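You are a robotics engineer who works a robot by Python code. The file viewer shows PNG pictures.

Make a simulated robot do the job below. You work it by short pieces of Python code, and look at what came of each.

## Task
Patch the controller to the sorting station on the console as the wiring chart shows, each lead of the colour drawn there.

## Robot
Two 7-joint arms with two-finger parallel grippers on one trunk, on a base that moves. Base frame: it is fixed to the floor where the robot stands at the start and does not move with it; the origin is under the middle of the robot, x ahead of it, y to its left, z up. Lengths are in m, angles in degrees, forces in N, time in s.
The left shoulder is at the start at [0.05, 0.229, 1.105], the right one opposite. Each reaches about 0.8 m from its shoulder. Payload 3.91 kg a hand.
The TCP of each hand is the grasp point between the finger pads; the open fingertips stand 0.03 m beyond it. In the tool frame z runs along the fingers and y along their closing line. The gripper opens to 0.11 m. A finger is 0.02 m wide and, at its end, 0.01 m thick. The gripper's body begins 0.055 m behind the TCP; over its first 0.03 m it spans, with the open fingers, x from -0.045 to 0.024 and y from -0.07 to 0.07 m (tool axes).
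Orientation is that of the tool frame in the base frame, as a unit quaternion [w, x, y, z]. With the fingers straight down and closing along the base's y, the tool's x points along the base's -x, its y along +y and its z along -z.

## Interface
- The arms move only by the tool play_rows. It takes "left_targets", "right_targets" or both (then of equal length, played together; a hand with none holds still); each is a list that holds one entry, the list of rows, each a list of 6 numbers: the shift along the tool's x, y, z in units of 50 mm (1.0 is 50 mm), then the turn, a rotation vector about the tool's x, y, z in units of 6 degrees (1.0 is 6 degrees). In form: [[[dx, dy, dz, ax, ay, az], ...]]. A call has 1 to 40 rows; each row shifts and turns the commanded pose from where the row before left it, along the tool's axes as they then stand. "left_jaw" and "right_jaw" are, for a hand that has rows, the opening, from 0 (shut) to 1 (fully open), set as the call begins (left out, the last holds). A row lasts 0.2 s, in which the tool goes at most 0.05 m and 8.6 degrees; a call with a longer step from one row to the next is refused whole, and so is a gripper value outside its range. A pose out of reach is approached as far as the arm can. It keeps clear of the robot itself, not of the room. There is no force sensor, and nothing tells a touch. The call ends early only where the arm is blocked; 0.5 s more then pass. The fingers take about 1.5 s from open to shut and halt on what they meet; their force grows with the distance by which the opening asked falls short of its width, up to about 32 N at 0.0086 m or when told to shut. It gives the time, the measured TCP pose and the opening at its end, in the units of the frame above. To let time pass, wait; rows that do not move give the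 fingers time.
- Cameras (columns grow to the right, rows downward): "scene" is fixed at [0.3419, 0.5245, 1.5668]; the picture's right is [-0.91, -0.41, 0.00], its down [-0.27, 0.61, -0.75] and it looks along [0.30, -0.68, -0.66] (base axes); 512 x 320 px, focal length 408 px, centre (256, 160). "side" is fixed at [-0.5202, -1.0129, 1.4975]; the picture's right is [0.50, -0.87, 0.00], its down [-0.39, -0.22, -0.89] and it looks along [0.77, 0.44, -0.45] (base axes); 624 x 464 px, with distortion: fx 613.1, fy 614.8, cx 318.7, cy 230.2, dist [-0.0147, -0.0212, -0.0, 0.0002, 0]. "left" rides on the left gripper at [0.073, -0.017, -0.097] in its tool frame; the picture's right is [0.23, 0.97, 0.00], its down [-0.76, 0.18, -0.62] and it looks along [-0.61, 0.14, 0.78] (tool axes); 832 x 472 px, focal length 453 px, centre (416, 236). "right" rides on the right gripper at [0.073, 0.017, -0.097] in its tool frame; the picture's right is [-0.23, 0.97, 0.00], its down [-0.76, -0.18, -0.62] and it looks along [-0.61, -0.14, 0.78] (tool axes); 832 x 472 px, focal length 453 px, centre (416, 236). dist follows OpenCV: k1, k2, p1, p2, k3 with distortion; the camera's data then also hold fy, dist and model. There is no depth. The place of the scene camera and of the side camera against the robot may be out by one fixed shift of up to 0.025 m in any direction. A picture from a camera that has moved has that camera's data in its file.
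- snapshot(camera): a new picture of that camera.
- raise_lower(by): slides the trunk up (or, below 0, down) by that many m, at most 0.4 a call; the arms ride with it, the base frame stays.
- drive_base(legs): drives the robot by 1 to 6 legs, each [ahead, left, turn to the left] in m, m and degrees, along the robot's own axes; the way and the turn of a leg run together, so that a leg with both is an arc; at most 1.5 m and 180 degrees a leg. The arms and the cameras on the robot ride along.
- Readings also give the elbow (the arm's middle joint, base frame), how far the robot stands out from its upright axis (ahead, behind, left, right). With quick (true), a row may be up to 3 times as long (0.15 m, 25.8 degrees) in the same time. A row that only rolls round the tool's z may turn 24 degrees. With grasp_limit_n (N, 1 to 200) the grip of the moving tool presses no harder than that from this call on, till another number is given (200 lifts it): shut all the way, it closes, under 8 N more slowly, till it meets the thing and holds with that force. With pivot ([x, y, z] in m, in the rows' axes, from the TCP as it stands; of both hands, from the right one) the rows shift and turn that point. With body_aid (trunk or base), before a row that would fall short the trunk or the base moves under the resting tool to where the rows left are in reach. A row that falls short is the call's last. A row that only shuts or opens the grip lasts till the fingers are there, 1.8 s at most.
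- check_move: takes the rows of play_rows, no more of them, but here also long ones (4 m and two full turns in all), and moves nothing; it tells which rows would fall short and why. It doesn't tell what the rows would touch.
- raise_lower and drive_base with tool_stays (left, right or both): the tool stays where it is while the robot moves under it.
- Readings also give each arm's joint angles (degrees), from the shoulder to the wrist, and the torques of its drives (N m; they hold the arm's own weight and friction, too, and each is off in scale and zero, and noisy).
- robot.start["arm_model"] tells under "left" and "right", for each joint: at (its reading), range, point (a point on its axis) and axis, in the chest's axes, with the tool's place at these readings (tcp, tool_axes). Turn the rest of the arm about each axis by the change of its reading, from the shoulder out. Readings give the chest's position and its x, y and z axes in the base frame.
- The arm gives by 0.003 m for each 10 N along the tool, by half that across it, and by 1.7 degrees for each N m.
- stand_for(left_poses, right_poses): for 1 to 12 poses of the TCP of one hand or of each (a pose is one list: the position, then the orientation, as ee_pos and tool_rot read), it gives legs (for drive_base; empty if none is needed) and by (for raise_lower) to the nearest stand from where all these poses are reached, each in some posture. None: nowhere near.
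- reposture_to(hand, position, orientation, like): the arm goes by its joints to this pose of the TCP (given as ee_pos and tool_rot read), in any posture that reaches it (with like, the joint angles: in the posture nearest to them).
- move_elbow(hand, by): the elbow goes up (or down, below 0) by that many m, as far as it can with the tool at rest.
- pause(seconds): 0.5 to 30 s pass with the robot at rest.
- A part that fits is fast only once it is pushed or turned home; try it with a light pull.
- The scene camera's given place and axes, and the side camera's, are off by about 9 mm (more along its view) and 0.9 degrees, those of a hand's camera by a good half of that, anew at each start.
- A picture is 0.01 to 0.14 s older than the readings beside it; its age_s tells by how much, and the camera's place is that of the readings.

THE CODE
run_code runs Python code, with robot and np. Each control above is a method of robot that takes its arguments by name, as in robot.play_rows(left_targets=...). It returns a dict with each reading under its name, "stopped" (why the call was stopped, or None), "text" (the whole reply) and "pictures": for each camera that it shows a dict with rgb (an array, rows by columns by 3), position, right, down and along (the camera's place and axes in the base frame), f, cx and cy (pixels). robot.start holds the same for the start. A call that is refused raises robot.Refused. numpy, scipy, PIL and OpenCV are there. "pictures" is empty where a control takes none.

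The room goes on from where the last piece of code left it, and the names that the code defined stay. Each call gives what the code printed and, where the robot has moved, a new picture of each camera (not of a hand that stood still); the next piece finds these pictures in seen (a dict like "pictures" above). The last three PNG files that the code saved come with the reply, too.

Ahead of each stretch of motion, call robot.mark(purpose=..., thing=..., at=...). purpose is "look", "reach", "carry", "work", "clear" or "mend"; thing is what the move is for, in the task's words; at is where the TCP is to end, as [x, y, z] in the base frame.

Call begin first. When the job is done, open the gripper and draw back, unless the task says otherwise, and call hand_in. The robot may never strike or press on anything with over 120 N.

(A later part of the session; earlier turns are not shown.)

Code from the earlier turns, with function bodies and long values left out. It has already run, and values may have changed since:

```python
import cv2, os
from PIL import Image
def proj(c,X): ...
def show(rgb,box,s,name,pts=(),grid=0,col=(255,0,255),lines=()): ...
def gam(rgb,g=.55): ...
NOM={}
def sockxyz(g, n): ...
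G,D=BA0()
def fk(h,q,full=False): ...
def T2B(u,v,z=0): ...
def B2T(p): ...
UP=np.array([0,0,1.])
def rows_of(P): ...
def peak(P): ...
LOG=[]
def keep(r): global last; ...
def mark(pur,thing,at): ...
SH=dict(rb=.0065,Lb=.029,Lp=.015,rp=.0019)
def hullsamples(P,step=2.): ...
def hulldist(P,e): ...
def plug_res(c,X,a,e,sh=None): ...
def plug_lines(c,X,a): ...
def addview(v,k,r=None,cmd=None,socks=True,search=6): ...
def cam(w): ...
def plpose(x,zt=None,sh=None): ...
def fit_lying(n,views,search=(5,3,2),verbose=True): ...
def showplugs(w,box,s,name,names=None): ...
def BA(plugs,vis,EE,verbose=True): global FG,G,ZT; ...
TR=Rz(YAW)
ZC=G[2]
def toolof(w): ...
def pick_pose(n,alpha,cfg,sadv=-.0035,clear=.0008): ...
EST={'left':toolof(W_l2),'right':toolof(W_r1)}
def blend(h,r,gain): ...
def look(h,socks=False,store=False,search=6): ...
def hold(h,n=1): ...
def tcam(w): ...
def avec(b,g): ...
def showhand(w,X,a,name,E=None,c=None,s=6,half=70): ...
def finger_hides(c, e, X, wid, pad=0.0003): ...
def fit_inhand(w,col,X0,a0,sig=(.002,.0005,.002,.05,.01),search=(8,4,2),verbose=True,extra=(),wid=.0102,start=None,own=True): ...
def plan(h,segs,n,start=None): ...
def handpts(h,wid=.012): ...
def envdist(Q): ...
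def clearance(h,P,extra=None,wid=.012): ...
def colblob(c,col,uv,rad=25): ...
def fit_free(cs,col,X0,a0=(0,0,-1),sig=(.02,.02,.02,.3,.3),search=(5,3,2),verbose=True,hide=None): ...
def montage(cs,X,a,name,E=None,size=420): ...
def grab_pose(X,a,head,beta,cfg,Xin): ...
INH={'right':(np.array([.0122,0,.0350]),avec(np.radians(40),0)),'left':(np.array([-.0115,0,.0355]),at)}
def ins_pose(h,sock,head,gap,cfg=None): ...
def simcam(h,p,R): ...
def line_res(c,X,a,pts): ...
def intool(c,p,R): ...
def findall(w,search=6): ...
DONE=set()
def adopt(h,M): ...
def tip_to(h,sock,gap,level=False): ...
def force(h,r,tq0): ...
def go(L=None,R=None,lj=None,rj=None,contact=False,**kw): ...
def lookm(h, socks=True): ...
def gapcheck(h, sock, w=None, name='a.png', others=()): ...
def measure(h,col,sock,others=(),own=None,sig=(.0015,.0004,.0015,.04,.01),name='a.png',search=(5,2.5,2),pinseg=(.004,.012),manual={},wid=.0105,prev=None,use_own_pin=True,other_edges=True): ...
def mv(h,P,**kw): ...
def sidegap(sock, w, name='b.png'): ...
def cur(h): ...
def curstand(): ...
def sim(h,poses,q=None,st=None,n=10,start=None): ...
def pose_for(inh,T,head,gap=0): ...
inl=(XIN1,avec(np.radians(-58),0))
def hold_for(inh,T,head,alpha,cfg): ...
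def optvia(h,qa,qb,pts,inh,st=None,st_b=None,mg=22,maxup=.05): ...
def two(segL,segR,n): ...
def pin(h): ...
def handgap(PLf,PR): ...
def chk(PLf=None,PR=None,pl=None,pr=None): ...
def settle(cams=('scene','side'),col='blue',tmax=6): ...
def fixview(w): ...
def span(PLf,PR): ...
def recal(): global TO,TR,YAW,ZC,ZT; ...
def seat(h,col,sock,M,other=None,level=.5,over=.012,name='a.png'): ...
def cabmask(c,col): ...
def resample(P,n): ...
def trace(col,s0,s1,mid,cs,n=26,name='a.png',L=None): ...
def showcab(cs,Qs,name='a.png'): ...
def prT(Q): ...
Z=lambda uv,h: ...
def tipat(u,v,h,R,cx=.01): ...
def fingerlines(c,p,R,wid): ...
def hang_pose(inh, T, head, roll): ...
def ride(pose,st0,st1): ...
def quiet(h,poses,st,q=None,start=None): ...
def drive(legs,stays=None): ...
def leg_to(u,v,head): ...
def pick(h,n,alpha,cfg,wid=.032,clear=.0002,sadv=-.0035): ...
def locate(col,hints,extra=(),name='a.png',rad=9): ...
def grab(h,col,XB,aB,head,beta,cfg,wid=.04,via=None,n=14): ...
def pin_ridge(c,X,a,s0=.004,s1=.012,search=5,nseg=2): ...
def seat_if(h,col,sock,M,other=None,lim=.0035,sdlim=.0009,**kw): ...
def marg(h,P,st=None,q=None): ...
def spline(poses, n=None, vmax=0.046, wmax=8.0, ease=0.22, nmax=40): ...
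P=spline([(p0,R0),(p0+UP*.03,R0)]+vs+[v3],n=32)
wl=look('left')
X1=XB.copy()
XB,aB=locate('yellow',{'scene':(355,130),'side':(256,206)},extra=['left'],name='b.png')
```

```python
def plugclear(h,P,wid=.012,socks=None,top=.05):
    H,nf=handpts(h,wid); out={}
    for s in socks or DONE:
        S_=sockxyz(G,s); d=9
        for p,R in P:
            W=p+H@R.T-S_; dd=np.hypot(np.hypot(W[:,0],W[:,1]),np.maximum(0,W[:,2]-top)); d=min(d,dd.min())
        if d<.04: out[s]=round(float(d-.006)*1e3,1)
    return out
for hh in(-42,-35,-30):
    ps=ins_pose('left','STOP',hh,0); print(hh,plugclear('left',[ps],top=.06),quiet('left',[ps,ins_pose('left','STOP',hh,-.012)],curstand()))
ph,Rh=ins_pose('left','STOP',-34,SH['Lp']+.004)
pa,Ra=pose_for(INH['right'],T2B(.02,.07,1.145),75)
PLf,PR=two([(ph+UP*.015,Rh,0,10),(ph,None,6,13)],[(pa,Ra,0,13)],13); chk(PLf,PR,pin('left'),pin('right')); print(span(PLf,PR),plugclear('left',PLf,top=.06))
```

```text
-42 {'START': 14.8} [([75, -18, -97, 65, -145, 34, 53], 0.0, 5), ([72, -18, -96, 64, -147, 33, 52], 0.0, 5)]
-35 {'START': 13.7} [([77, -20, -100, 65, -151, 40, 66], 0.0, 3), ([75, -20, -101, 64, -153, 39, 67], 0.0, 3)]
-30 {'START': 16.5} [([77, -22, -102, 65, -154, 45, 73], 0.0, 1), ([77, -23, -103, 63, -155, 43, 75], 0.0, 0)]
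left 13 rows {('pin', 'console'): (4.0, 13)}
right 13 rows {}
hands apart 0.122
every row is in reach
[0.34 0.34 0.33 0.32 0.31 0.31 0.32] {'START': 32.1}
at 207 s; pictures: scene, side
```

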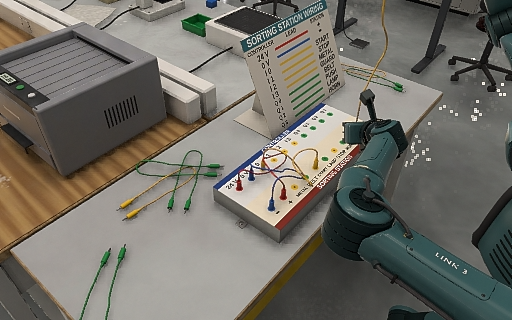

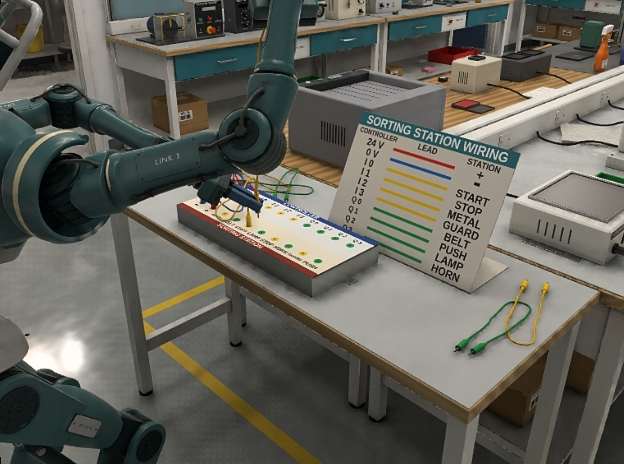

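```python
ph,Rh=ins_pose('left','STOP',-41,SH['Lp']+.004)
PLf,PR=two([(ph+UP*.015,Rh,0,10),(ph,None,6,13)],[(pa,Ra,0,13)],13)
t=robot.check_move(left_targets=[rows_of(PLf+[ins_pose('left','STOP',-41,-.013)])])['text']; print(t)
if chk(PLf,PR,pin('left'),pin('right')) and t=='every row is in reach':
    mark('carry','yellow plug to STOP',ph); r=go(L=PLf,R=PR)
    M=measure('left','yellow','STOP',['scene','side'],sig=(.0006,.0003,.0007,.012,.01))
```

```text
every row is in reach
left 13 rows {('pin', 'console'): (4.0, 13)}
right 13 rows {}
hands apart 0.121
every row is in reach
left t 210.4 off mm [ 0.1 -0.6 -0.1] deg [ 0.05 -0.08  0.2 ] w 0.0106 q [85.0, -18.9, -105.8, 66.9, -142.5, 31.8, 66.1] chest z 1.105
right t 210.4 off mm [ 0.6 -0.1  0.9] deg [-0.36  0.11 -0.22] w 0.0103 q [105.4, 46.5, -72.9, 72.3, -68.6, 85.1, 153.1] chest z 1.105
   left sees ['I2', 'I3', 'Q0', 'HORN', 'GUARD', 'PUSH'] mean shift px [-0.1 -0.1]
   scene sees ['I1', 'I2', 'I3', 'Q0', 'Q1', 'Q2', 'Q3', 'METAL', 'LAMP', 'PUSH'] mean shift px [-0.   0.1]
   side sees ['I1', 'I2', 'I3', 'Q0', 'Q1', 'Q2', 'Q3', 'LAMP', 'STOP', 'HORN', 'GUARD', 'PUSH'] mean shift px [-0. -0.]
left STOP tip-socket (u,v,z) mm [-0.28  0.37  4.01] sd [0.24 0.31 0.53] tilt(T) deg [0.2 0.4]
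   in hand [-16.42  -0.43  31.77] [-58.7  -0.8] tool off [-0.3 -0.2  0.1] edges [20, 0, 1] pins [[], [], [(130, 1.32, -0.07), (100, 1.32, -0.05)]]
at 210 s; pictures: scene, right, left, side, a.png
```

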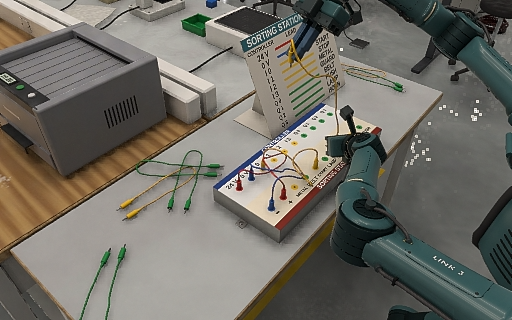

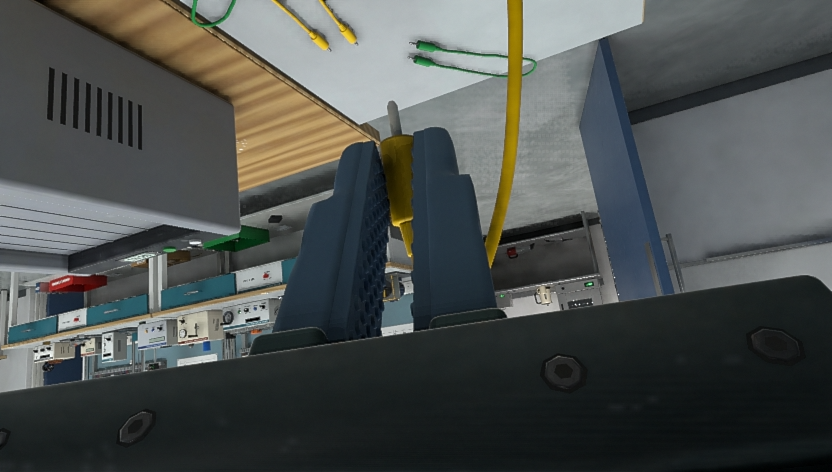

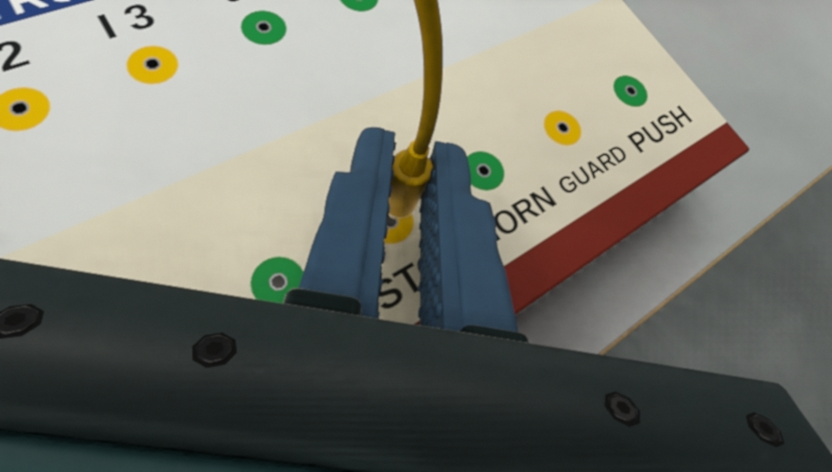

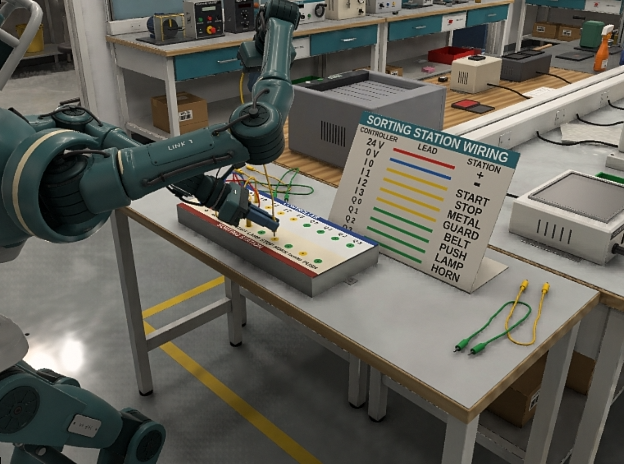

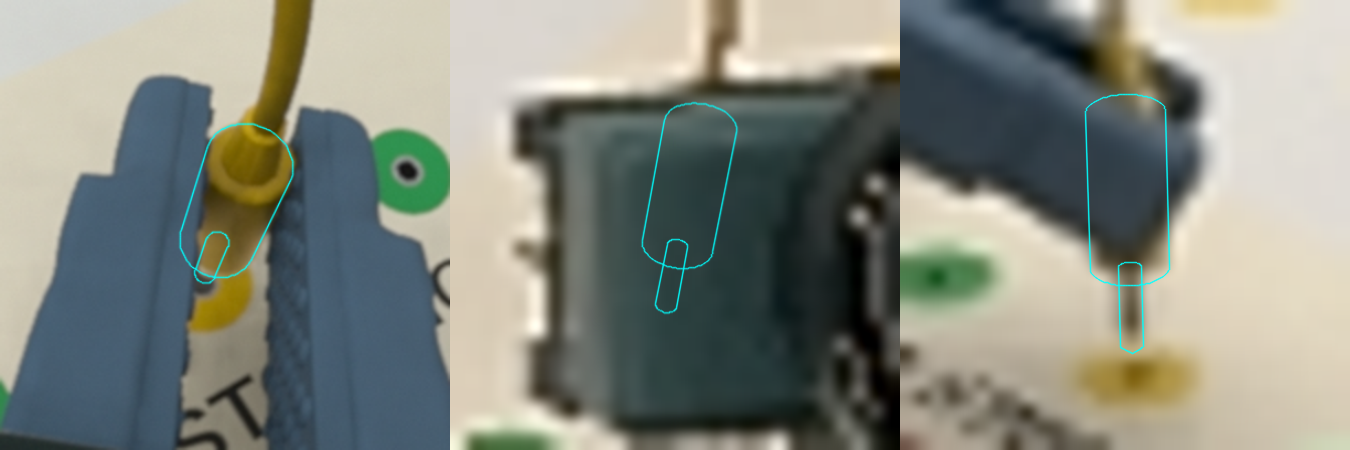

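```python
print(seat_if('left','yellow','STOP',M), DONE)
```

```text
left t 211.8 off mm [ 0.6  1.2 -0.1] deg [0.01 0.19 0.12] w 0.0106 q [83.6, -19.1, -106.1, 65.8, -143.2, 31.1, 66.1] chest z 1.105
 in the mouth: lag mm 0.0 force [-1.9  0.6  0.4]
left t 213.2 off mm [0.4 0.5 9.7] deg [-0.69 -0.48 -0.03] w 0.0106 q [80.8, -19.1, -106.0, 64.7, -147.0, 30.3, 66.8] chest z 1.1068
 pressed: left to go mm -2.2 force [ -1.1  -4.6 -20.7]
   left sees ['I3', 'LAMP', 'HORN', 'GUARD', 'PUSH'] mean shift px [-3.  -0.8]
left STOP gap mm -1.8 lateral [0.24 0.05] by ['I3', 'LAMP', 'HORN', 'GUARD', 'PUSH'] cost 1.2
left t 214.9 off mm [1.  0.1 2.1] deg [ 0.28  0.45 -0.09] w 0.0106 q [83.1, -19.4, -106.6, 65.2, -143.2, 30.6, 66.0] chest z 1.1072
 pulled: rise mm 6.4 force [-0.9  1.8  6. ]
   left sees ['I3', 'LAMP', 'HORN', 'GUARD', 'PUSH'] mean shift px [-2.4  1.3]
left STOP gap mm 4.97 lateral [0.37 0.08] by ['I3', 'LAMP', 'HORN', 'GUARD', 'PUSH'] cost 1.7
CAME LOOSE?
False {'START', '0V', '-', '+', '24V', 'I0'}
at 215 s; pictures: scene, left, side, b.png
```

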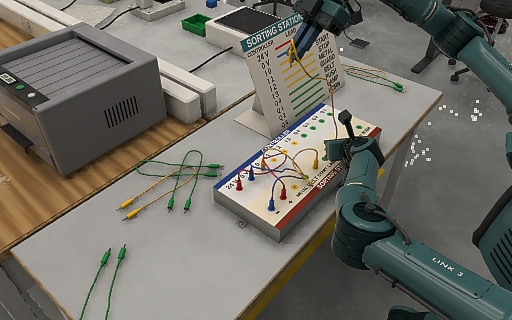

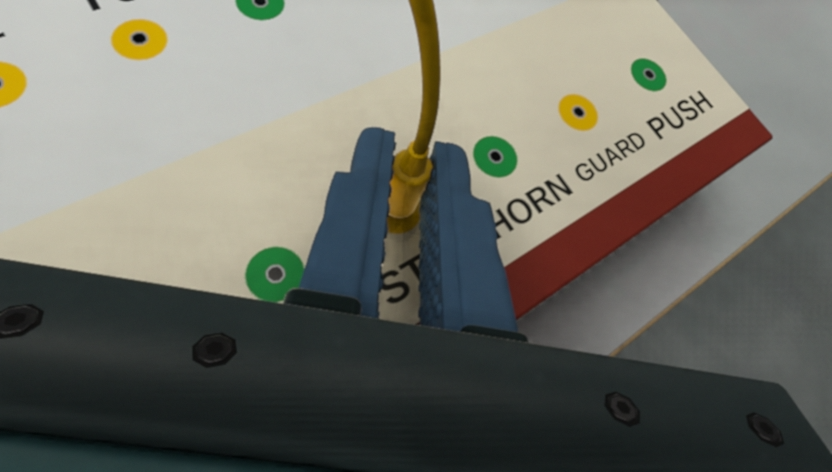

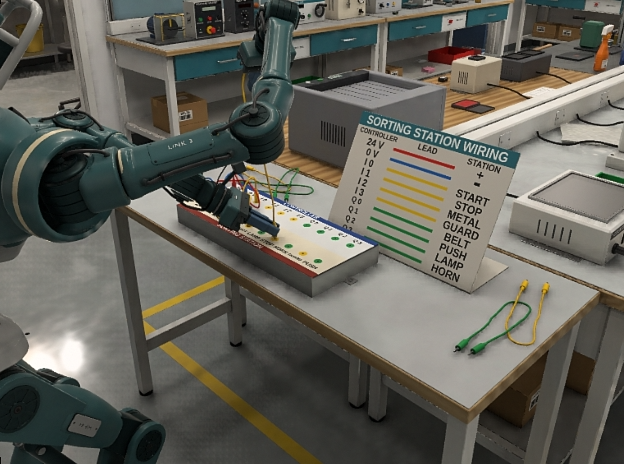

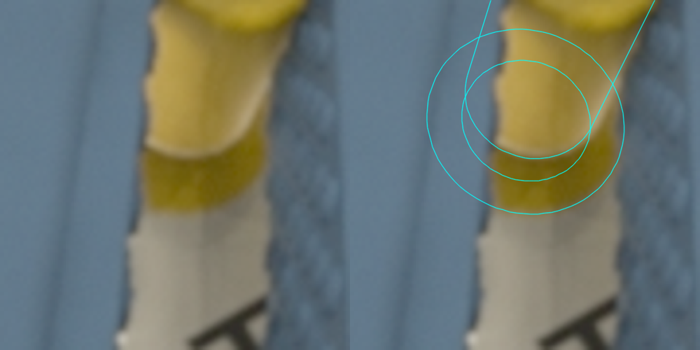

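```python
for r_ in LOG[-4:]: print(r_['text'][:700].replace('\n',' | ')); print()
for i,r_ in enumerate(LOG[-16:]): print(i,r_['clock'],r_['left_ee_pos'],r_['left_width'],r_['left_joint torques'],r_['chest position'][2])
M2=measure('left','yellow','STOP',['side'],sig=(.002,.0003,.002,.03,.01),pinseg=(.001,.004))
```

```text
clock: 210.4 | left_ee_pos: [0.4665, -0.3176, 0.899] | left_tool_rot: [0.234, 0.769, -0.411, 0.43] | left_width: 0.0106 | left_joint angles: [85.0, -18.9, -105.8, 66.9, -142.5, 31.8, 66.1] | left_joint torques: [13.69, -1.46, 3.92, -0.21, -0.54, -0.35, -0.15] | left_elbow: [0.3408, 0.1058, 1.0739] | right_ee_pos: [0.5718, -0.2362, 1.1768] | right_tool_rot: [0.293, -0.465, 0.819, 0.165] | right_width: 0.0103 | right_joint angles: [105.4, 46.5, -72.9, 72.3, -68.6, 85.1, 153.1] | right_joint torques: [14.02, -0.99, 5.66, 0.54, 0.3, -0.66, 0.04] | right_elbow: [0.2699, -0.4446, 1.1732] | left joints allow a turn about the tool's z of: [260.0, -110.0] | right joints allow a turn about the tool's z of: [20.0, -320.0] | trunk t

clock: 211.8 | left_ee_pos: [0.4671, -0.3164, 0.89] | left_tool_rot: [0.236, 0.77, -0.409, 0.428] | left_width: 0.0106 | left_joint angles: [83.6, -19.1, -106.1, 65.8, -143.2, 31.1, 66.1] | left_joint torques: [13.68, -2.36, 3.71, 0.56, -0.32, -0.52, -0.19] | left_elbow: [0.3391, 0.1064, 1.0664] | right_ee_pos: [0.5716, -0.236, 1.1771] | right_tool_rot: [0.295, -0.464, 0.818, 0.165] | right_width: 0.0103 | right_joint angles: [105.5, 46.5, -72.9, 72.3, -68.6, 85.1, 153.2] | right_joint torques: [14.0, -1.43, 5.6, 0.1, 0.31, -0.64, 0.01] | right_elbow: [0.2699, -0.4446, 1.1732] | left joints allow a turn about the tool's z of: [260.0, -100.0] | trunk travel left (down, up): [-0.327, 0.176] | robot x, y, heading: [0.0036, 

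clock: 213.2 | left_ee_pos: [0.4669, -0.3171, 0.8783] | left_tool_rot: [0.239, 0.766, -0.409, 0.435] | left_width: 0.0106 | left_joint angles: [80.8, -19.1, -106.0, 64.7, -147.0, 30.3, 66.8] | left_joint torques: [3.23, -1.68, -0.97, 1.03, 1.53, 0.34, -0.11] | left_elbow: [0.334, 0.1072, 1.0542] | right_ee_pos: [0.5685, -0.235, 1.1772] | right_tool_rot: [0.295, -0.465, 0.818, 0.164] | right_width: 0.0103 | right_joint angles: [105.4, 46.5, -72.9, 72.4, -68.6, 85.0, 153.2] | right_joint torques: [13.68, -1.01, 5.56, 0.14, 0.32, -0.62, -0.02] | right_elbow: [0.2699, -0.4446, 1.1732] | left joints allow a turn about the tool's z of: [260.0, -100.0] | trunk travel left (down, up): [-0.327, 0.176] | robot x, y, heading: [0.00

clock: 214.9 | left_ee_pos: [0.4675, -0.3175, 0.8847] | left_tool_rot: [0.236, 0.771, -0.411, 0.425] | left_width: 0.0106 | left_joint angles: [83.1, -19.4, -106.6, 65.2, -143.2, 30.6, 66.0] | left_joint torques: [16.49, -1.77, 5.22, -0.13, -1.23, -0.7, -0.13] | left_elbow: [0.3341, 0.1043, 1.0649] | right_ee_pos: [0.572, -0.2367, 1.1767] | right_tool_rot: [0.296, -0.465, 0.817, 0.167] | right_width: 0.0103 | right_joint angles: [105.4, 46.6, -72.9, 72.4, -68.6, 85.0, 153.2] | right_joint torques: [13.39, -0.94, 5.68, 0.39, 0.31, -0.69, 0.0] | right_elbow: [0.2698, -0.4443, 1.1746] | left joints allow a turn about the tool's z of: [260.0, -100.0] | trunk travel left (down, up): [-0.327, 0.176] | robot x, y, heading: [0.0

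0 182.6 [0.486, -0.2266, 0.8977] 0.0107 [14.13, -1.03, 4.42, 1.03, -0.67, -0.3, -0.23] 1.1059
1 183.6 [0.4873, -0.2223, 0.8967] 0.0107 [14.52, -0.88, 4.65, 0.33, -0.71, -0.3, -0.16] 1.1059
2 184.9 [0.4887, -0.2205, 0.889] 0.0107 [14.09, -2.0, 3.77, 0.23, -0.42, -0.25, -0.18] 1.1059
3 186.1 [0.4879, -0.2213, 0.8769] 0.0107 [5.77, -1.75, -0.59, -0.35, 1.5, 0.28, -0.19] 1.1057
4 187.2 [0.4885, -0.2228, 0.8784] 0.0107 [17.32, -2.36, 6.3, 1.19, -1.26, -0.8, -0.1] 1.1083
5 191.8 [0.3913, -0.2239, 0.9685] 0.0254 [12.99, -0.18, 4.5, -0.06, -0.81, -0.24, -0.2] 1.1052
6 193.8 [0.3912, -0.2239, 0.9685] 0.0254 [12.84, -0.14, 4.53, -0.19, -0.82, -0.28, -0.15] 1.1052
7 194.5 [0.3913, -0.2239, 0.9685] 0.0254 [12.97, 0.1, 4.44, -0.03, -0.81, -0.24, -0.19] 1.1052
8 201.4 [0.3912, -0.224, 0.9687] 0.0254 [12.79, -0.44, 4.54, 0.01, -0.79, -0.24, -0.18] 1.1072
9 203.4 [0.3912, -0.224, 0.9688] 0.0254 [12.9, -0.27, 4.56, -0.25, -0.78, -0.25, -0.16] 1.1072
10 206.5 [0.4247, -0.3036, 0.9599] 0.0397 [12.98, 0.13, 4.32, -0.19, -0.71, -0.38, -0.15] 1.1044
11 207.3 [0.4244, -0.3036, 0.9599] 0.0106 [13.57, -0.3, 4.72, -0.46, -0.62, -0.36, -0.18] 1.1044
12 210.4 [0.4665, -0.3176, 0.899] 0.0106 [13.69, -1.46, 3.92, -0.21, -0.54, -0.35, -0.15] 1.105
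13 211.8 [0.4671, -0.3164, 0.89] 0.0106 [13.68, -2.36, 3.71, 0.56, -0.32, -0.52, -0.19] 1.105
14 213.2 [0.4669, -0.3171, 0.8783] 0.0106 [3.23, -1.68, -0.97, 1.03, 1.53, 0.34, -0.11] 1.1068
15 214.9 [0.4675, -0.3175, 0.8847] 0.0106 [16.49, -1.77, 5.22, -0.13, -1.23, -0.7, -0.13] 1.1072
   left sees ['I3', 'LAMP', 'HORN', 'GUARD', 'PUSH'] mean shift px [-0.7  5. ]
   side sees ['I1', 'I2', 'I3', 'Q0', 'Q1', 'Q2', 'Q3', 'LAMP', 'STOP', 'HORN', 'GUARD', 'PUSH'] mean shift px [-0. -0.]
left STOP tip-socket (u,v,z) mm [ 0.56 -0.24 -9.99] sd [0.99 0.92 1.51] tilt(T) deg [0.1 0.4]
   in hand [-16.67  -0.25  32.47] [-58.9  -1.1] tool off [0.4 0.1 3.1] edges [10, 6] pins [[], []]
at 215 s; pictures: a.png
```

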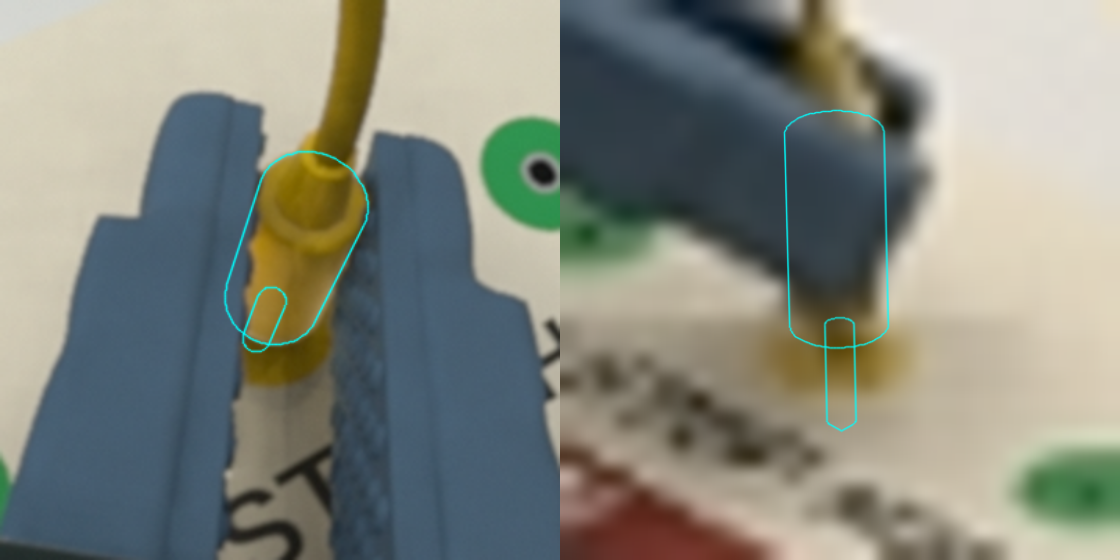

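```python
for r_ in LOG[-2:]+LOG[-13:-11]: print(r_['stopped'],r_['text'][640:].replace('\n',' | ')); print()
for h in('left','right'):
    print(h)
    for i,r_ in enumerate(LOG):
        if h+'_ee_pos' in r_ and r_[h+'_ee_pos'][2]<.9 and r_[h+'_width']<.012 and r_[h+'_ee_pos'][2]>.86:
            p_,_=fk(h,np.radians(r_[h+'_joint angles'])); print(i,r_['clock'],r_[h+'_ee_pos'],round(p_[2]+1.106,4),r_[h+'_joint torques'][:3],r_['chest position'][2])
```

```text
None  left (down, up): [-0.327, 0.176] | robot x, y, heading: [0.0036, -0.0001, -0.1] | stands out: [0.606, 0.295, 0.295, 0.505] | chest position: [0.0021, -0.0009, 1.1068] | chest axes: [[1.0, -0.0019, 0.0016], [0.0019, 1.0, -0.0015], [-0.0016, 0.0015, 1.0]]

None l left (down, up): [-0.327, 0.176] | robot x, y, heading: [0.0036, -0.0001, -0.1] | stands out: [0.608, 0.295, 0.295, 0.507] | chest position: [0.0041, -0.0019, 1.1072] | chest axes: [[1.0, -0.0019, -0.0003], [0.0019, 1.0, 0.0], [0.0003, 0.0, 1.0]]

None ft (down, up): [-0.327, 0.176] | robot x, y, heading: [0.0036, -0.0001, -0.1] | stands out: [0.545, 0.295, 0.295, 0.578] | chest position: [0.0016, -0.0021, 1.1057] | chest axes: [[1.0, -0.0019, 0.0017], [0.0019, 1.0, -0.0011], [-0.0017, 0.0011, 1.0]]

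None (down, up): [-0.327, 0.176] | robot x, y, heading: [0.0036, -0.0001, -0.1] | stands out: [0.547, 0.295, 0.295, 0.579] | chest position: [0.0036, -0.004, 1.1083] | chest axes: [[1.0, -0.002, -0.0006], [0.002, 1.0, 0.0002], [0.0006, -0.0002, 1.0]]

left
18 47.0 [0.5202, -0.091, 0.8966] 0.8941 [14.02, -1.39, 4.34] 1.1095
19 48.3 [0.5221, -0.0928, 0.8873] 0.885 [12.31, -1.18, 3.73] 1.1095
20 49.5 [0.5215, -0.093, 0.8765] 0.874 [6.95, -1.23, 0.46] 1.1079
21 50.3 [0.5215, -0.093, 0.877] 0.8755 [13.63, -2.07, 3.43] 1.1089
30 78.6 [0.5411, -0.0541, 0.8978] 0.8971 [15.33, -0.61, 4.78] 1.1064
31 80.0 [0.5414, -0.0548, 0.8896] 0.8886 [13.6, -2.01, 3.45] 1.1064
32 81.3 [0.5399, -0.0536, 0.8799] 0.8769 [7.07, -1.93, 0.61] 1.1061
33 82.1 [0.5404, -0.0539, 0.8802] 0.8783 [15.97, -2.36, 4.84] 1.1062
34 83.0 [0.5398, -0.0536, 0.8798] 0.8768 [4.14, -1.91, -0.62] 1.1058
35 84.0 [0.5412, -0.0546, 0.8784] 0.8804 [17.11, -3.39, 5.62] 1.1044
45 111.8 [0.5242, -0.0996, 0.8815] 0.8798 [14.02, 0.32, 3.8] 1.1082
47 115.1 [0.5255, -0.0998, 0.8889] 0.888 [13.08, -1.22, 3.45] 1.1082
48 116.5 [0.5246, -0.0996, 0.8785] 0.8754 [3.95, -0.96, -0.89] 1.1076
49 117.2 [0.5249, -0.1, 0.8785] 0.8775 [15.69, -1.82, 4.87] 1.1079
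72 182.6 [0.486, -0.2266, 0.8977] 0.8979 [14.13, -1.03, 4.42] 1.1059
73 183.6 [0.4873, -0.2223, 0.8967] 0.8961 [14.52, -0.88, 4.65] 1.1059
74 184.9 [0.4887, -0.2205, 0.889] 0.8887 [14.09, -2.0, 3.77] 1.1059
75 186.1 [0.4879, -0.2213, 0.8769] 0.8764 [5.77, -1.75, -0.59] 1.1057
76 187.2 [0.4885, -0.2228, 0.8784] 0.8753 [17.32, -2.36, 6.3] 1.1083
84 210.4 [0.4665, -0.3176, 0.899] 0.9001 [13.69, -1.46, 3.92] 1.105
85 211.8 [0.4671, -0.3164, 0.89] 0.8906 [13.68, -2.36, 3.71] 1.105
86 213.2 [0.4669, -0.3171, 0.8783] 0.8772 [3.23, -1.68, -0.97] 1.1068
87 214.9 [0.4675, -0.3175, 0.8847] 0.8849 [16.49, -1.77, 5.22] 1.1072
right
12 35.0 [0.6409, -0.104, 0.8993] 0.8963 [16.49, 0.97, 5.64] 1.1104
13 36.4 [0.6422, -0.1059, 0.8885] 0.8851 [10.79, 0.45, 2.37] 1.1085
14 37.3 [0.6406, -0.1052, 0.8845] 0.8797 [10.2, -0.33, 2.14] 1.1084
15 37.9 [0.6406, -0.1052, 0.8844] 0.8795 [8.16, -0.27, 0.44] 1.1085
16 39.1 [0.641, -0.1049, 0.8846] 0.881 [19.3, 0.25, 6.85] 1.1083
37 89.8 [0.6268, -0.1566, 0.8933] 0.8914 [15.85, 0.57, 5.46] 1.1073
38 91.1 [0.6266, -0.1576, 0.8822] 0.8793 [5.09, 0.23, -0.73] 1.1066
39 91.9 [0.627, -0.1564, 0.882] 0.8808 [16.67, 0.27, 5.63] 1.1065
54 126.4 [0.6297, -0.151, 0.8844] 0.8807 [7.79, 0.6, 0.51] 1.1079
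69 175.2 [0.618, -0.1957, 0.8949] 0.892 [13.69, 2.33, 3.74] 1.1091
70 176.5 [0.6175, -0.1959, 0.8843] 0.8792 [3.98, 2.64, -1.35] 1.109
71 177.3 [0.6177, -0.1954, 0.8846] 0.882 [15.72, 2.77, 4.46] 1.109
at 215 s; pictures: none, as the robot has not moved
```

```python
p_,R_=EST['left']; mark('mend','yellow plug in STOP',p_+UP*.014)
r=mv('left',plan('left',[(p_+UP*.014,None,0,4)],4),contact=True); print(r['left_joint torques'])
M=measure('left','yellow','STOP',['side'],sig=(.0006,.0003,.0007,.012,.01))
```

```text
left t 216.9 off mm [-1.4  1.2  0.5] deg [-0.08  0.24  0.07] w 0.0105 q [84.1, -18.8, -105.5, 66.6, -142.6, 31.6, 65.7] chest z 1.1071
[14.18, -1.99, 4.01, -0.15, -0.52, -0.39, -0.2]
   left sees ['I2', 'I3', 'Q0', 'LAMP', 'HORN', 'GUARD', 'PUSH'] mean shift px [-1.2 -2.9]
   side sees ['I1', 'I2', 'I3', 'Q0', 'Q1', 'Q2', 'Q3', 'LAMP', 'STOP', 'HORN', 'GUARD', 'PUSH'] mean shift px [-0. -0.]
left STOP tip-socket (u,v,z) mm [-1.07  0.28  1.32] sd [0.26 0.34 0.54] tilt(T) deg [-0.1  0.5]
   in hand [-16.34  -0.47  31.61] [-58.9  -1.1] tool off [-0.8  0.4 -0.3] edges [19, 1] pins [[], [(121, 1.4, -0.06)]]
at 217 s; pictures: scene, left, side, a.png
```

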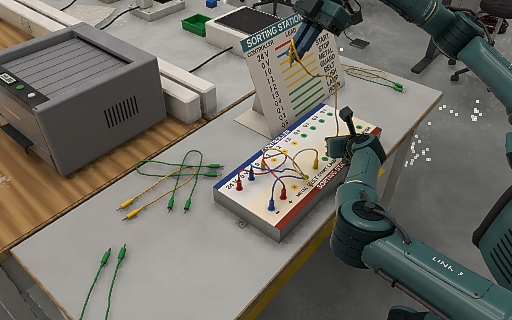

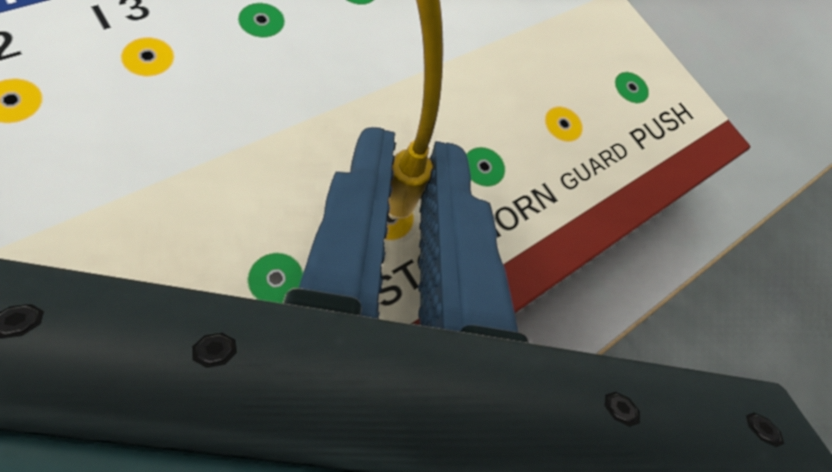

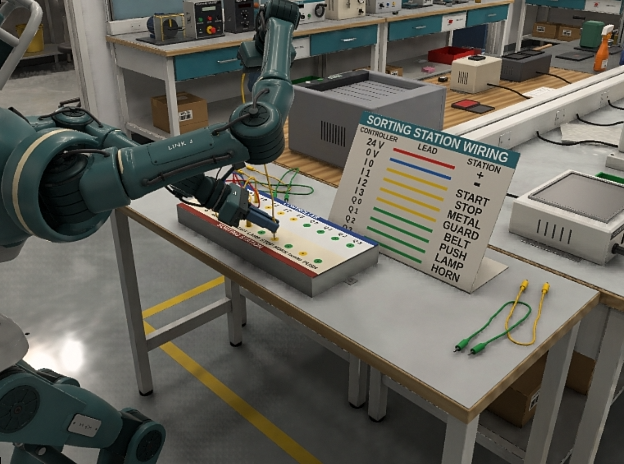

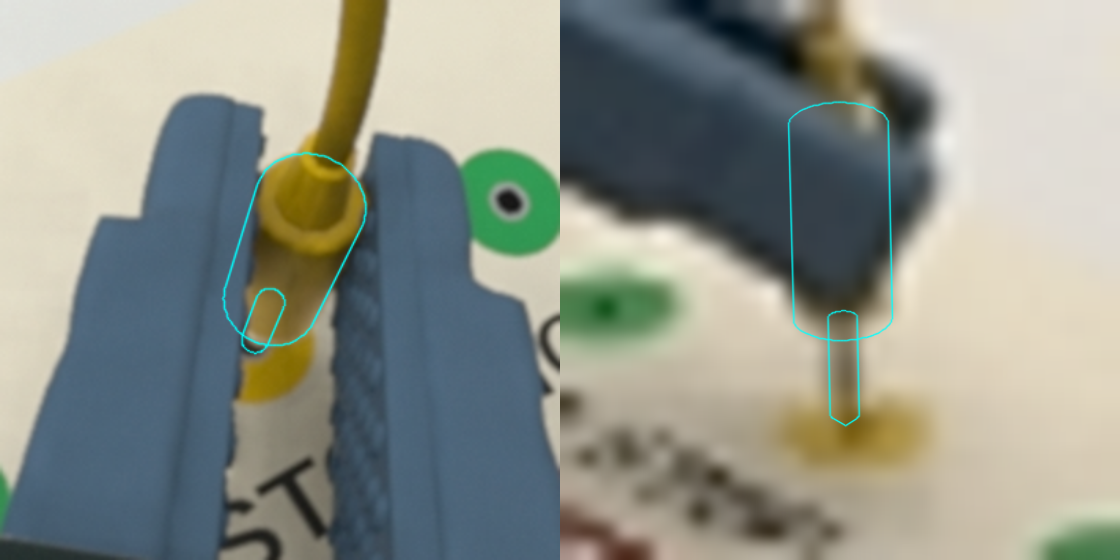

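```python
def seat(h,col,sock,M,other=None,level=.5,over=.012,name='a.png',pull=.0026):
    adopt(h,M); z0=last[h+'_ee_pos'][2]; tq0=np.array(last[h+'_joint torques']); pz0=EST[h][0][2]
    p1,R1=tip_to(h,sock,0.,level=level); pn=p1-UP*SH['Lp']
    mark('work','%s plug into %s'%(col,sock),pn)
    P=plan(h,[(p1+UP*min(.002,pz0-p1[2]),R1,0,2.5),(p1-UP*.005,None,1.5,5)],5); r=mv(h,P,contact=True)
    lag=(pz0-P[-1][0][2])-(z0-r[h+'_ee_pos'][2]); F=force(h,r,tq0); print(' in the mouth: lag mm',round(lag*1e3,1),'force',F)
    if lag>.003 and F[2]<-4.5 or r['stopped']: print('NOT IN'); return False
    P=plan(h,[(pn-UP*over,None,0,5.5)],6); r=mv(h,P,contact=True); F=force(h,r,tq0); zs=r[h+'_ee_pos'][2]
    left=(pz0-pn[2])-(z0-zs); print(' pressed: left to go mm',round(left*1e3,1),'force',F)
    g,_=gapcheck(h,sock,name=None)
    if min(g,left)>.0015 or left>.003: print('NOT HOME'); gapcheck(h,sock,name=name); return False
    up=min(.002,np.clip((g+left)/2,-.002,.001)+pull)
    mark('work','light pull on the %s plug in %s'%(col,sock),pn+UP*up)
    P=plan(h,[(pn+UP*up,None,0,3)],3); r=mv(h,P,contact=True); rise=r[h+'_ee_pos'][2]-zs
    print(' pulled to',round(up*1e3,1),': rise mm',round(rise*1e3,1),'force',force(h,r,tq0))
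    g2,_=gapcheck(h,sock,name='g.png'); im=np.array(Image.open('g.png').resize((1000,500))); os.remove('g.png')
    if other: im=np.vstack([im,sidegap(sock,look(other,socks=True),name=None)])
    Image.fromarray(im).resize((700,im.shape[0]*7//10)).save(name)
    if min(rise,g2-g)<.0012: DONE.add(sock); return True
    print('CAME LOOSE?'); return False
print(seat('left','yellow','STOP',M,name='b.png'))
```

```text
left t 218.4 off mm [1.4 1.1 0.9] deg [-0.21 -0.21  0.04] w 0.0105 q [82.7, -18.8, -105.5, 65.9, -144.7, 31.1, 66.3] chest z 1.1071
 in the mouth: lag mm 0.2 force [ 0.  -1.2 -1.6]
left t 219.7 off mm [ 1.   0.9 10. ] deg [-0.73 -0.76 -0.11] w 0.0105 q [80.0, -18.8, -105.5, 64.8, -148.2, 30.3, 66.9] chest z 1.1072
 pressed: left to go mm -2.7 force [ -2.8  -0.1 -17.1]
   left sees ['I3', 'LAMP', 'HORN', 'GUARD', 'PUSH'] mean shift px [-3.2  0.4]
left STOP gap mm -1.56 lateral [0.26 0.19] by ['I3', 'LAMP', 'HORN', 'GUARD', 'PUSH'] cost 1.8
left t 220.5 off mm [ 1.5  0.4 -2.2] deg [-0.05 -0.01  0.17] w 0.0105 q [81.6, -19.3, -106.8, 64.8, -145.7, 30.2, 67.2] chest z 1.1074
 pulled to 0.6 : rise mm 0.4 force [0.1 0.1 4. ]
   left sees ['I3', 'LAMP', 'HORN', 'GUARD', 'PUSH'] mean shift px [-2.4 -0.8]
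left STOP gap mm -1.55 lateral [0.33 0.13] by ['I3', 'LAMP', 'HORN', 'GUARD', 'PUSH'] cost 1.4
True
at 221 s; pictures: scene, left, side, b.png
```

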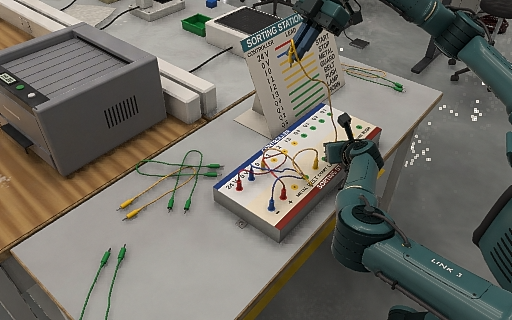

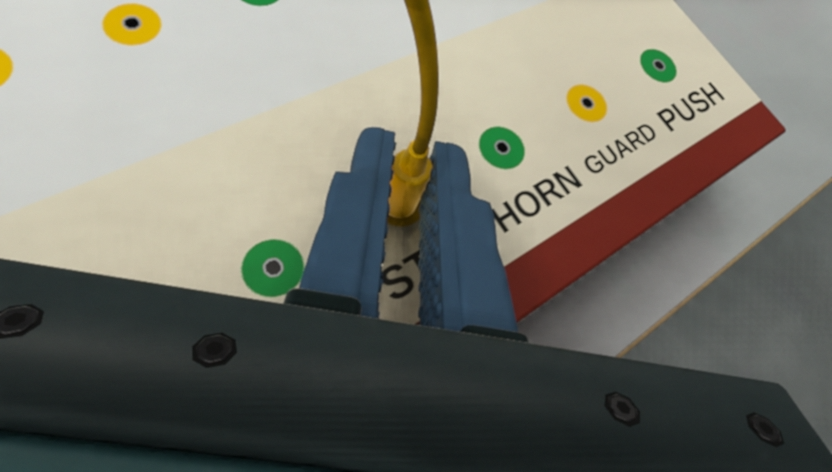

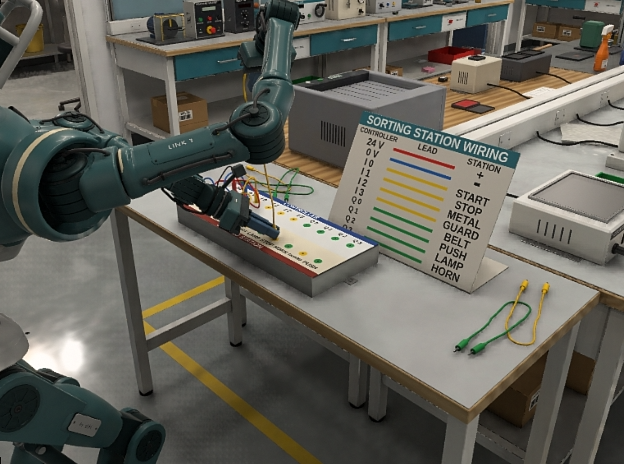

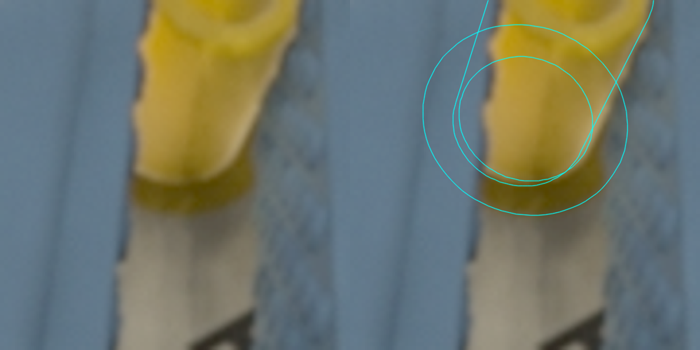

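```python
def release_segs(h,back=.04,t=2):
    p,R=EST[h]; return [(p-UP*.002,None,0,1),(p-UP*.002-R[:,2]*back,None,t,t+4.5)]
pv,Rv=pose_for(inl,T2B(-.14,.15,.97),-30)
pa,Ra=pose_for(INH['right'],T2B(.055,.15,1.01),80)
PLf,PR=two(release_segs('left')+[(pose_for(inl,T2B(-.14,-.01,.96),-40)[0],None,3.5,11),(pv,Rv,8,17)],[(pa,Ra,7,17)],17)
ok=chk(PLf,PR,None,pin('right')); print(plugclear('left',PLf[3:],wid=.026,top=.07,socks=DONE-{'STOP'}))
print([round(float(np.linalg.norm(p+R@(INH['right'][0]-INH['right'][1]*.05)-sockxyz(G,'STOP')-UP*.05)),2) for p,R in PR[::2]])
if ok:
    mark('carry','yellow plug to I1',pa); r=go(L=PLf,R=PR,lj=.026)
    show(gam(r['pictures']['scene']['rgb'],.8) if r['pictures'] else gam(look('scene')['c']['rgb'],.8),(200,70,400,240),6,'a.png')
```

```text
left 17 rows {('finger', 'console'): (4.6, 2)}
right 17 rows {}
hands apart 0.1
every row is in reach
{'START': 3.7}
[0.33, 0.33, 0.33, 0.33, 0.33, 0.32, 0.3, 0.29, 0.29]
left t 224.3 off mm [ 0.6  0.7 -0.3] deg [-0.19 -0.56 -0.09] w 0.0257 q [96.7, 23.0, -98.5, 121.4, -144.3, 53.7, 75.7] chest z 1.1072
right t 224.3 off mm [ 1.4 -0.2 -0.9] deg [ 0.1  -0.03  0.01] w 0.0103 q [91.1, 37.1, -76.2, 66.8, -71.9, 70.9, 143.4] chest z 1.1072
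at 224 s; pictures: scene, right, left, side, a.png
```

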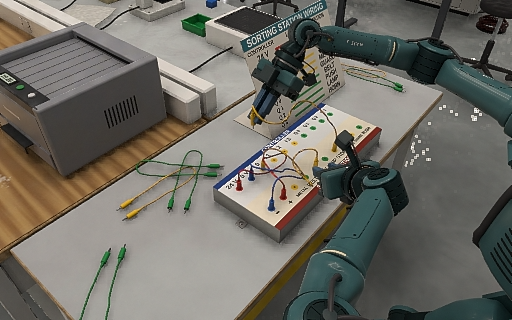

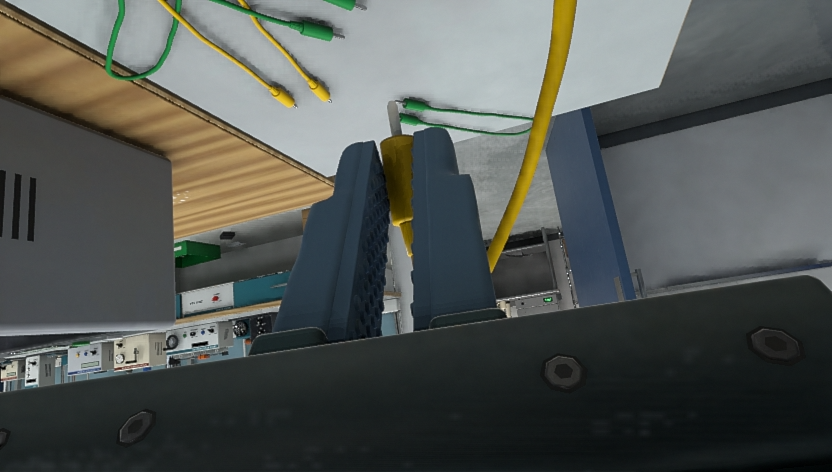

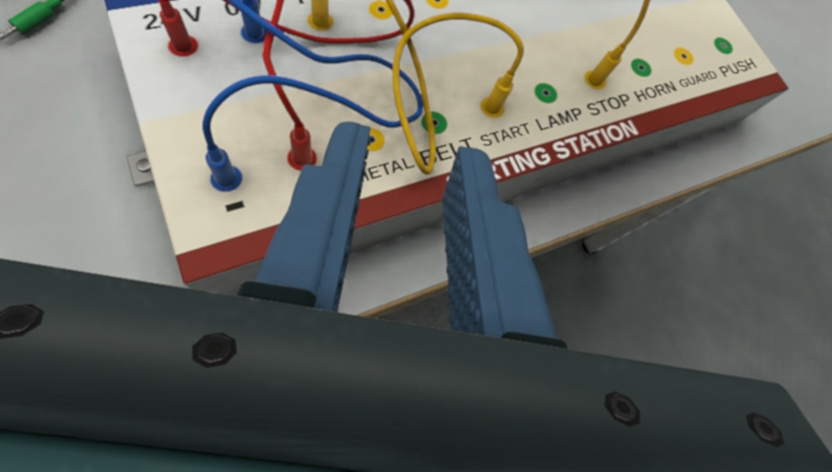

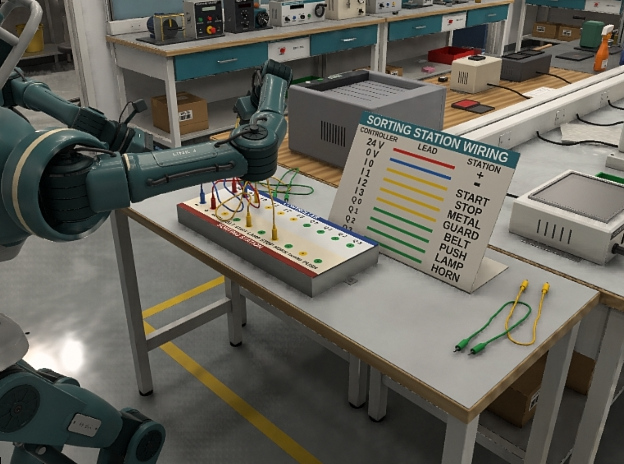

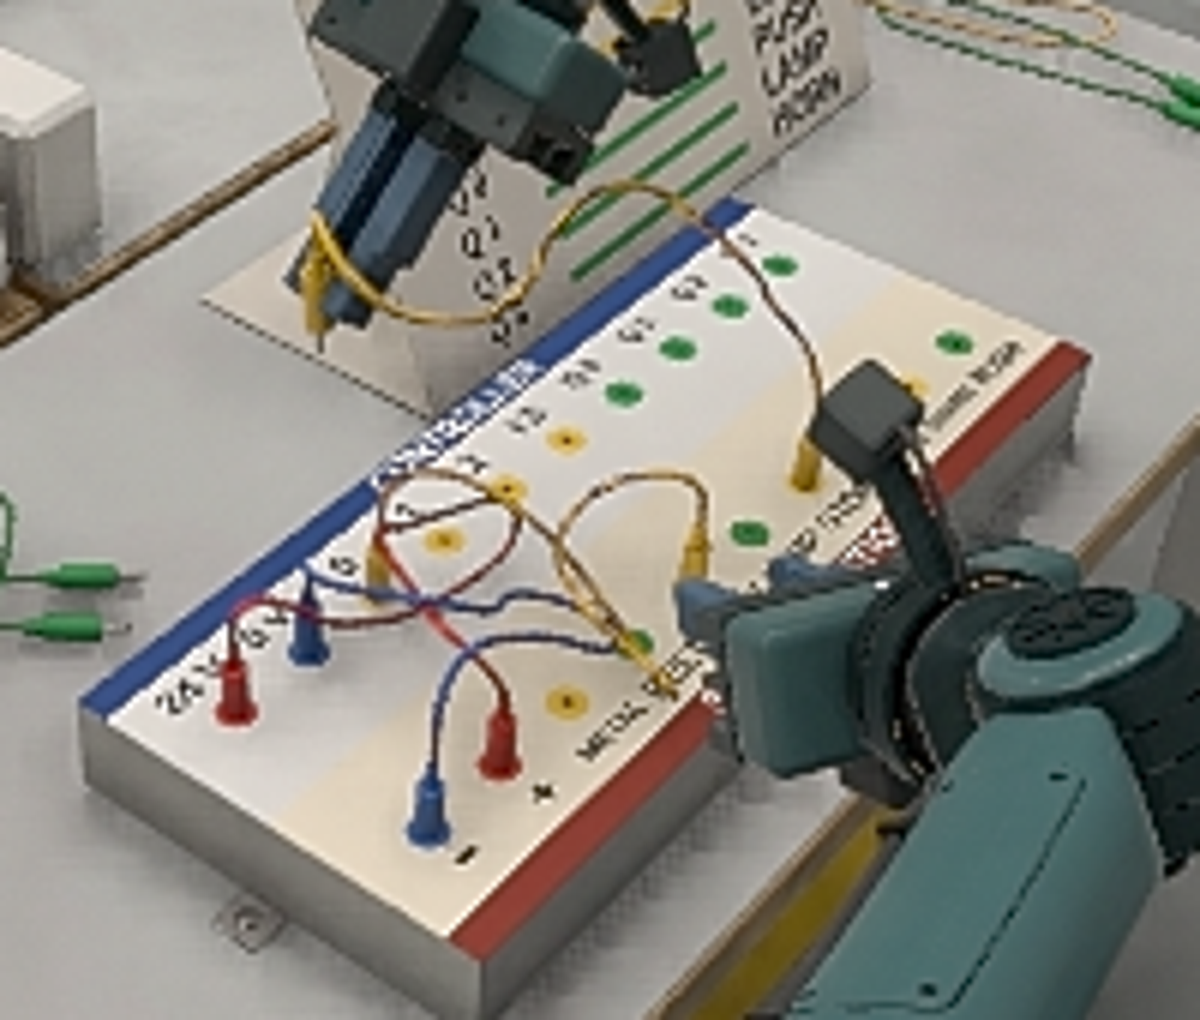

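```python
def views(names):
    out=[]
    for k in names:
        w=look(k,socks=k in NOM); out.append(fixview(w))
    return out
def drawcab(cs,Qs,name='a.png',size=620):
    ims=[]
    for c in cs:
        uv=np.vstack([proj(c,Q) for Q in Qs]); H,W=c['rgb'].shape[:2]; ok=(uv[:,0]>0)&(uv[:,0]<W)&(uv[:,1]>0)&(uv[:,1]<H)
        lo=uv[ok].min(0)-10; hi=uv[ok].max(0)+10; m=(lo+hi)/2; half=int((hi-lo).max()/2)+1; b=(m[0]-half,m[1]-half,m[0]+half,m[1]+half); s=max(2,size//(2*half)+1)
        ims.append(np.vstack([cv2.resize(show(gam(c['rgb'],.75),b,s,None),(size,size)),cv2.resize(show(gam(c['rgb'],.75),b,s,None,pts=uv,col=(0,255,255)),(size,size))]))
    Image.fromarray(np.hstack(ims)).save(name)
def prT(Q,step=1): print([tuple((np.r_[B2T(q)[:2],q[2]-ZC]*1e3).round().astype(int).tolist()) for q in Q[::step]])
cs=views(['scene','side','left'])
CAB={}
CAB['red']=trace('red','24V','+',[T2B(.035,.16,.88),T2B(.025,.10,.865),T2B(.025,.06,.89),T2B(.03,.1,.93),T2B(.01,.15,.92),T2B(-.03,.16,.91)],cs,L=.375)
CAB['blue']=trace('blue','0V','-',[T2B(.02,.15,.90),T2B(-.01,.11,.88),T2B(-.04,.075,.875),T2B(-.05,.11,.875),T2B(-.045,.17,.91)],cs,L=.375)
CAB['y0']=trace('yellow','I0','START',[T2B(.03,.11,.93),T2B(-.02,.09,.91),T2B(-.08,.09,.865),T2B(-.06,.10,.89),T2B(-.04,.075,.93),T2B(-.04,.04,.93)],cs,L=.375)
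for k in CAB: print(k); prT(CAB[k])
drawcab(cs,list(CAB.values()),size=520)
```

```text
left sees ['BELT', 'LAMP', 'HORN', 'GUARD', 'PUSH'] mean shift px [-0.1  0.1]
red length 0.374
blue length 0.375
yellow length 0.376
red
[(50, 207, 37), (51, 196, 46), (48, 182, 43), (44, 171, 34), (42, 160, 23), (39, 149, 14), (37, 136, 6), (34, 122, 1), (30, 108, -1), (26, 94, 1), (21, 80, 6), (17, 68, 14), (15, 64, 28), (15, 67, 42), (16, 76, 54), (17, 90, 60), (21, 104, 61), (26, 118, 61), (29, 133, 61), (22, 146, 60), (9, 153, 60), (-5, 159, 61), (-18, 165, 63), (-33, 167, 60), (-44, 164, 51), (-50, 161, 37)]
blue
[(50, 161, 37), (39, 163, 47), (27, 167, 55), (13, 170, 61), (-1, 167, 66), (-13, 159, 66), (-19, 149, 58), (-17, 139, 47), (-12, 129, 37), (-8, 117, 29), (-6, 103, 23), (-10, 90, 18), (-23, 82, 18), (-37, 83, 25), (-49, 87, 33), (-61, 92, 41), (-70, 101, 49), (-71, 115, 54), (-64, 128, 57), (-55, 140, 60), (-47, 152, 62), (-41, 166, 64), (-38, 180, 65), (-42, 194, 61), (-47, 204, 51), (-50, 207, 37)]
y0
[(50, 115, 37), (46, 110, 51), (38, 102, 61), (26, 97, 68), (11, 96, 70), (-3, 93, 66), (-13, 88, 56), (-21, 83, 44), (-30, 79, 33), (-40, 78, 22), (-51, 77, 12), (-64, 78, 4), (-78, 83, 3), (-85, 92, 12), (-81, 99, 24), (-70, 103, 33), (-56, 102, 39), (-42, 99, 43), (-29, 94, 49), (-19, 84, 54), (-18, 70, 59), (-22, 55, 63), (-29, 42, 65), (-38, 30, 61), (-47, 23, 52), (-50, 23, 37)]
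at 224 s; pictures: a.png
```

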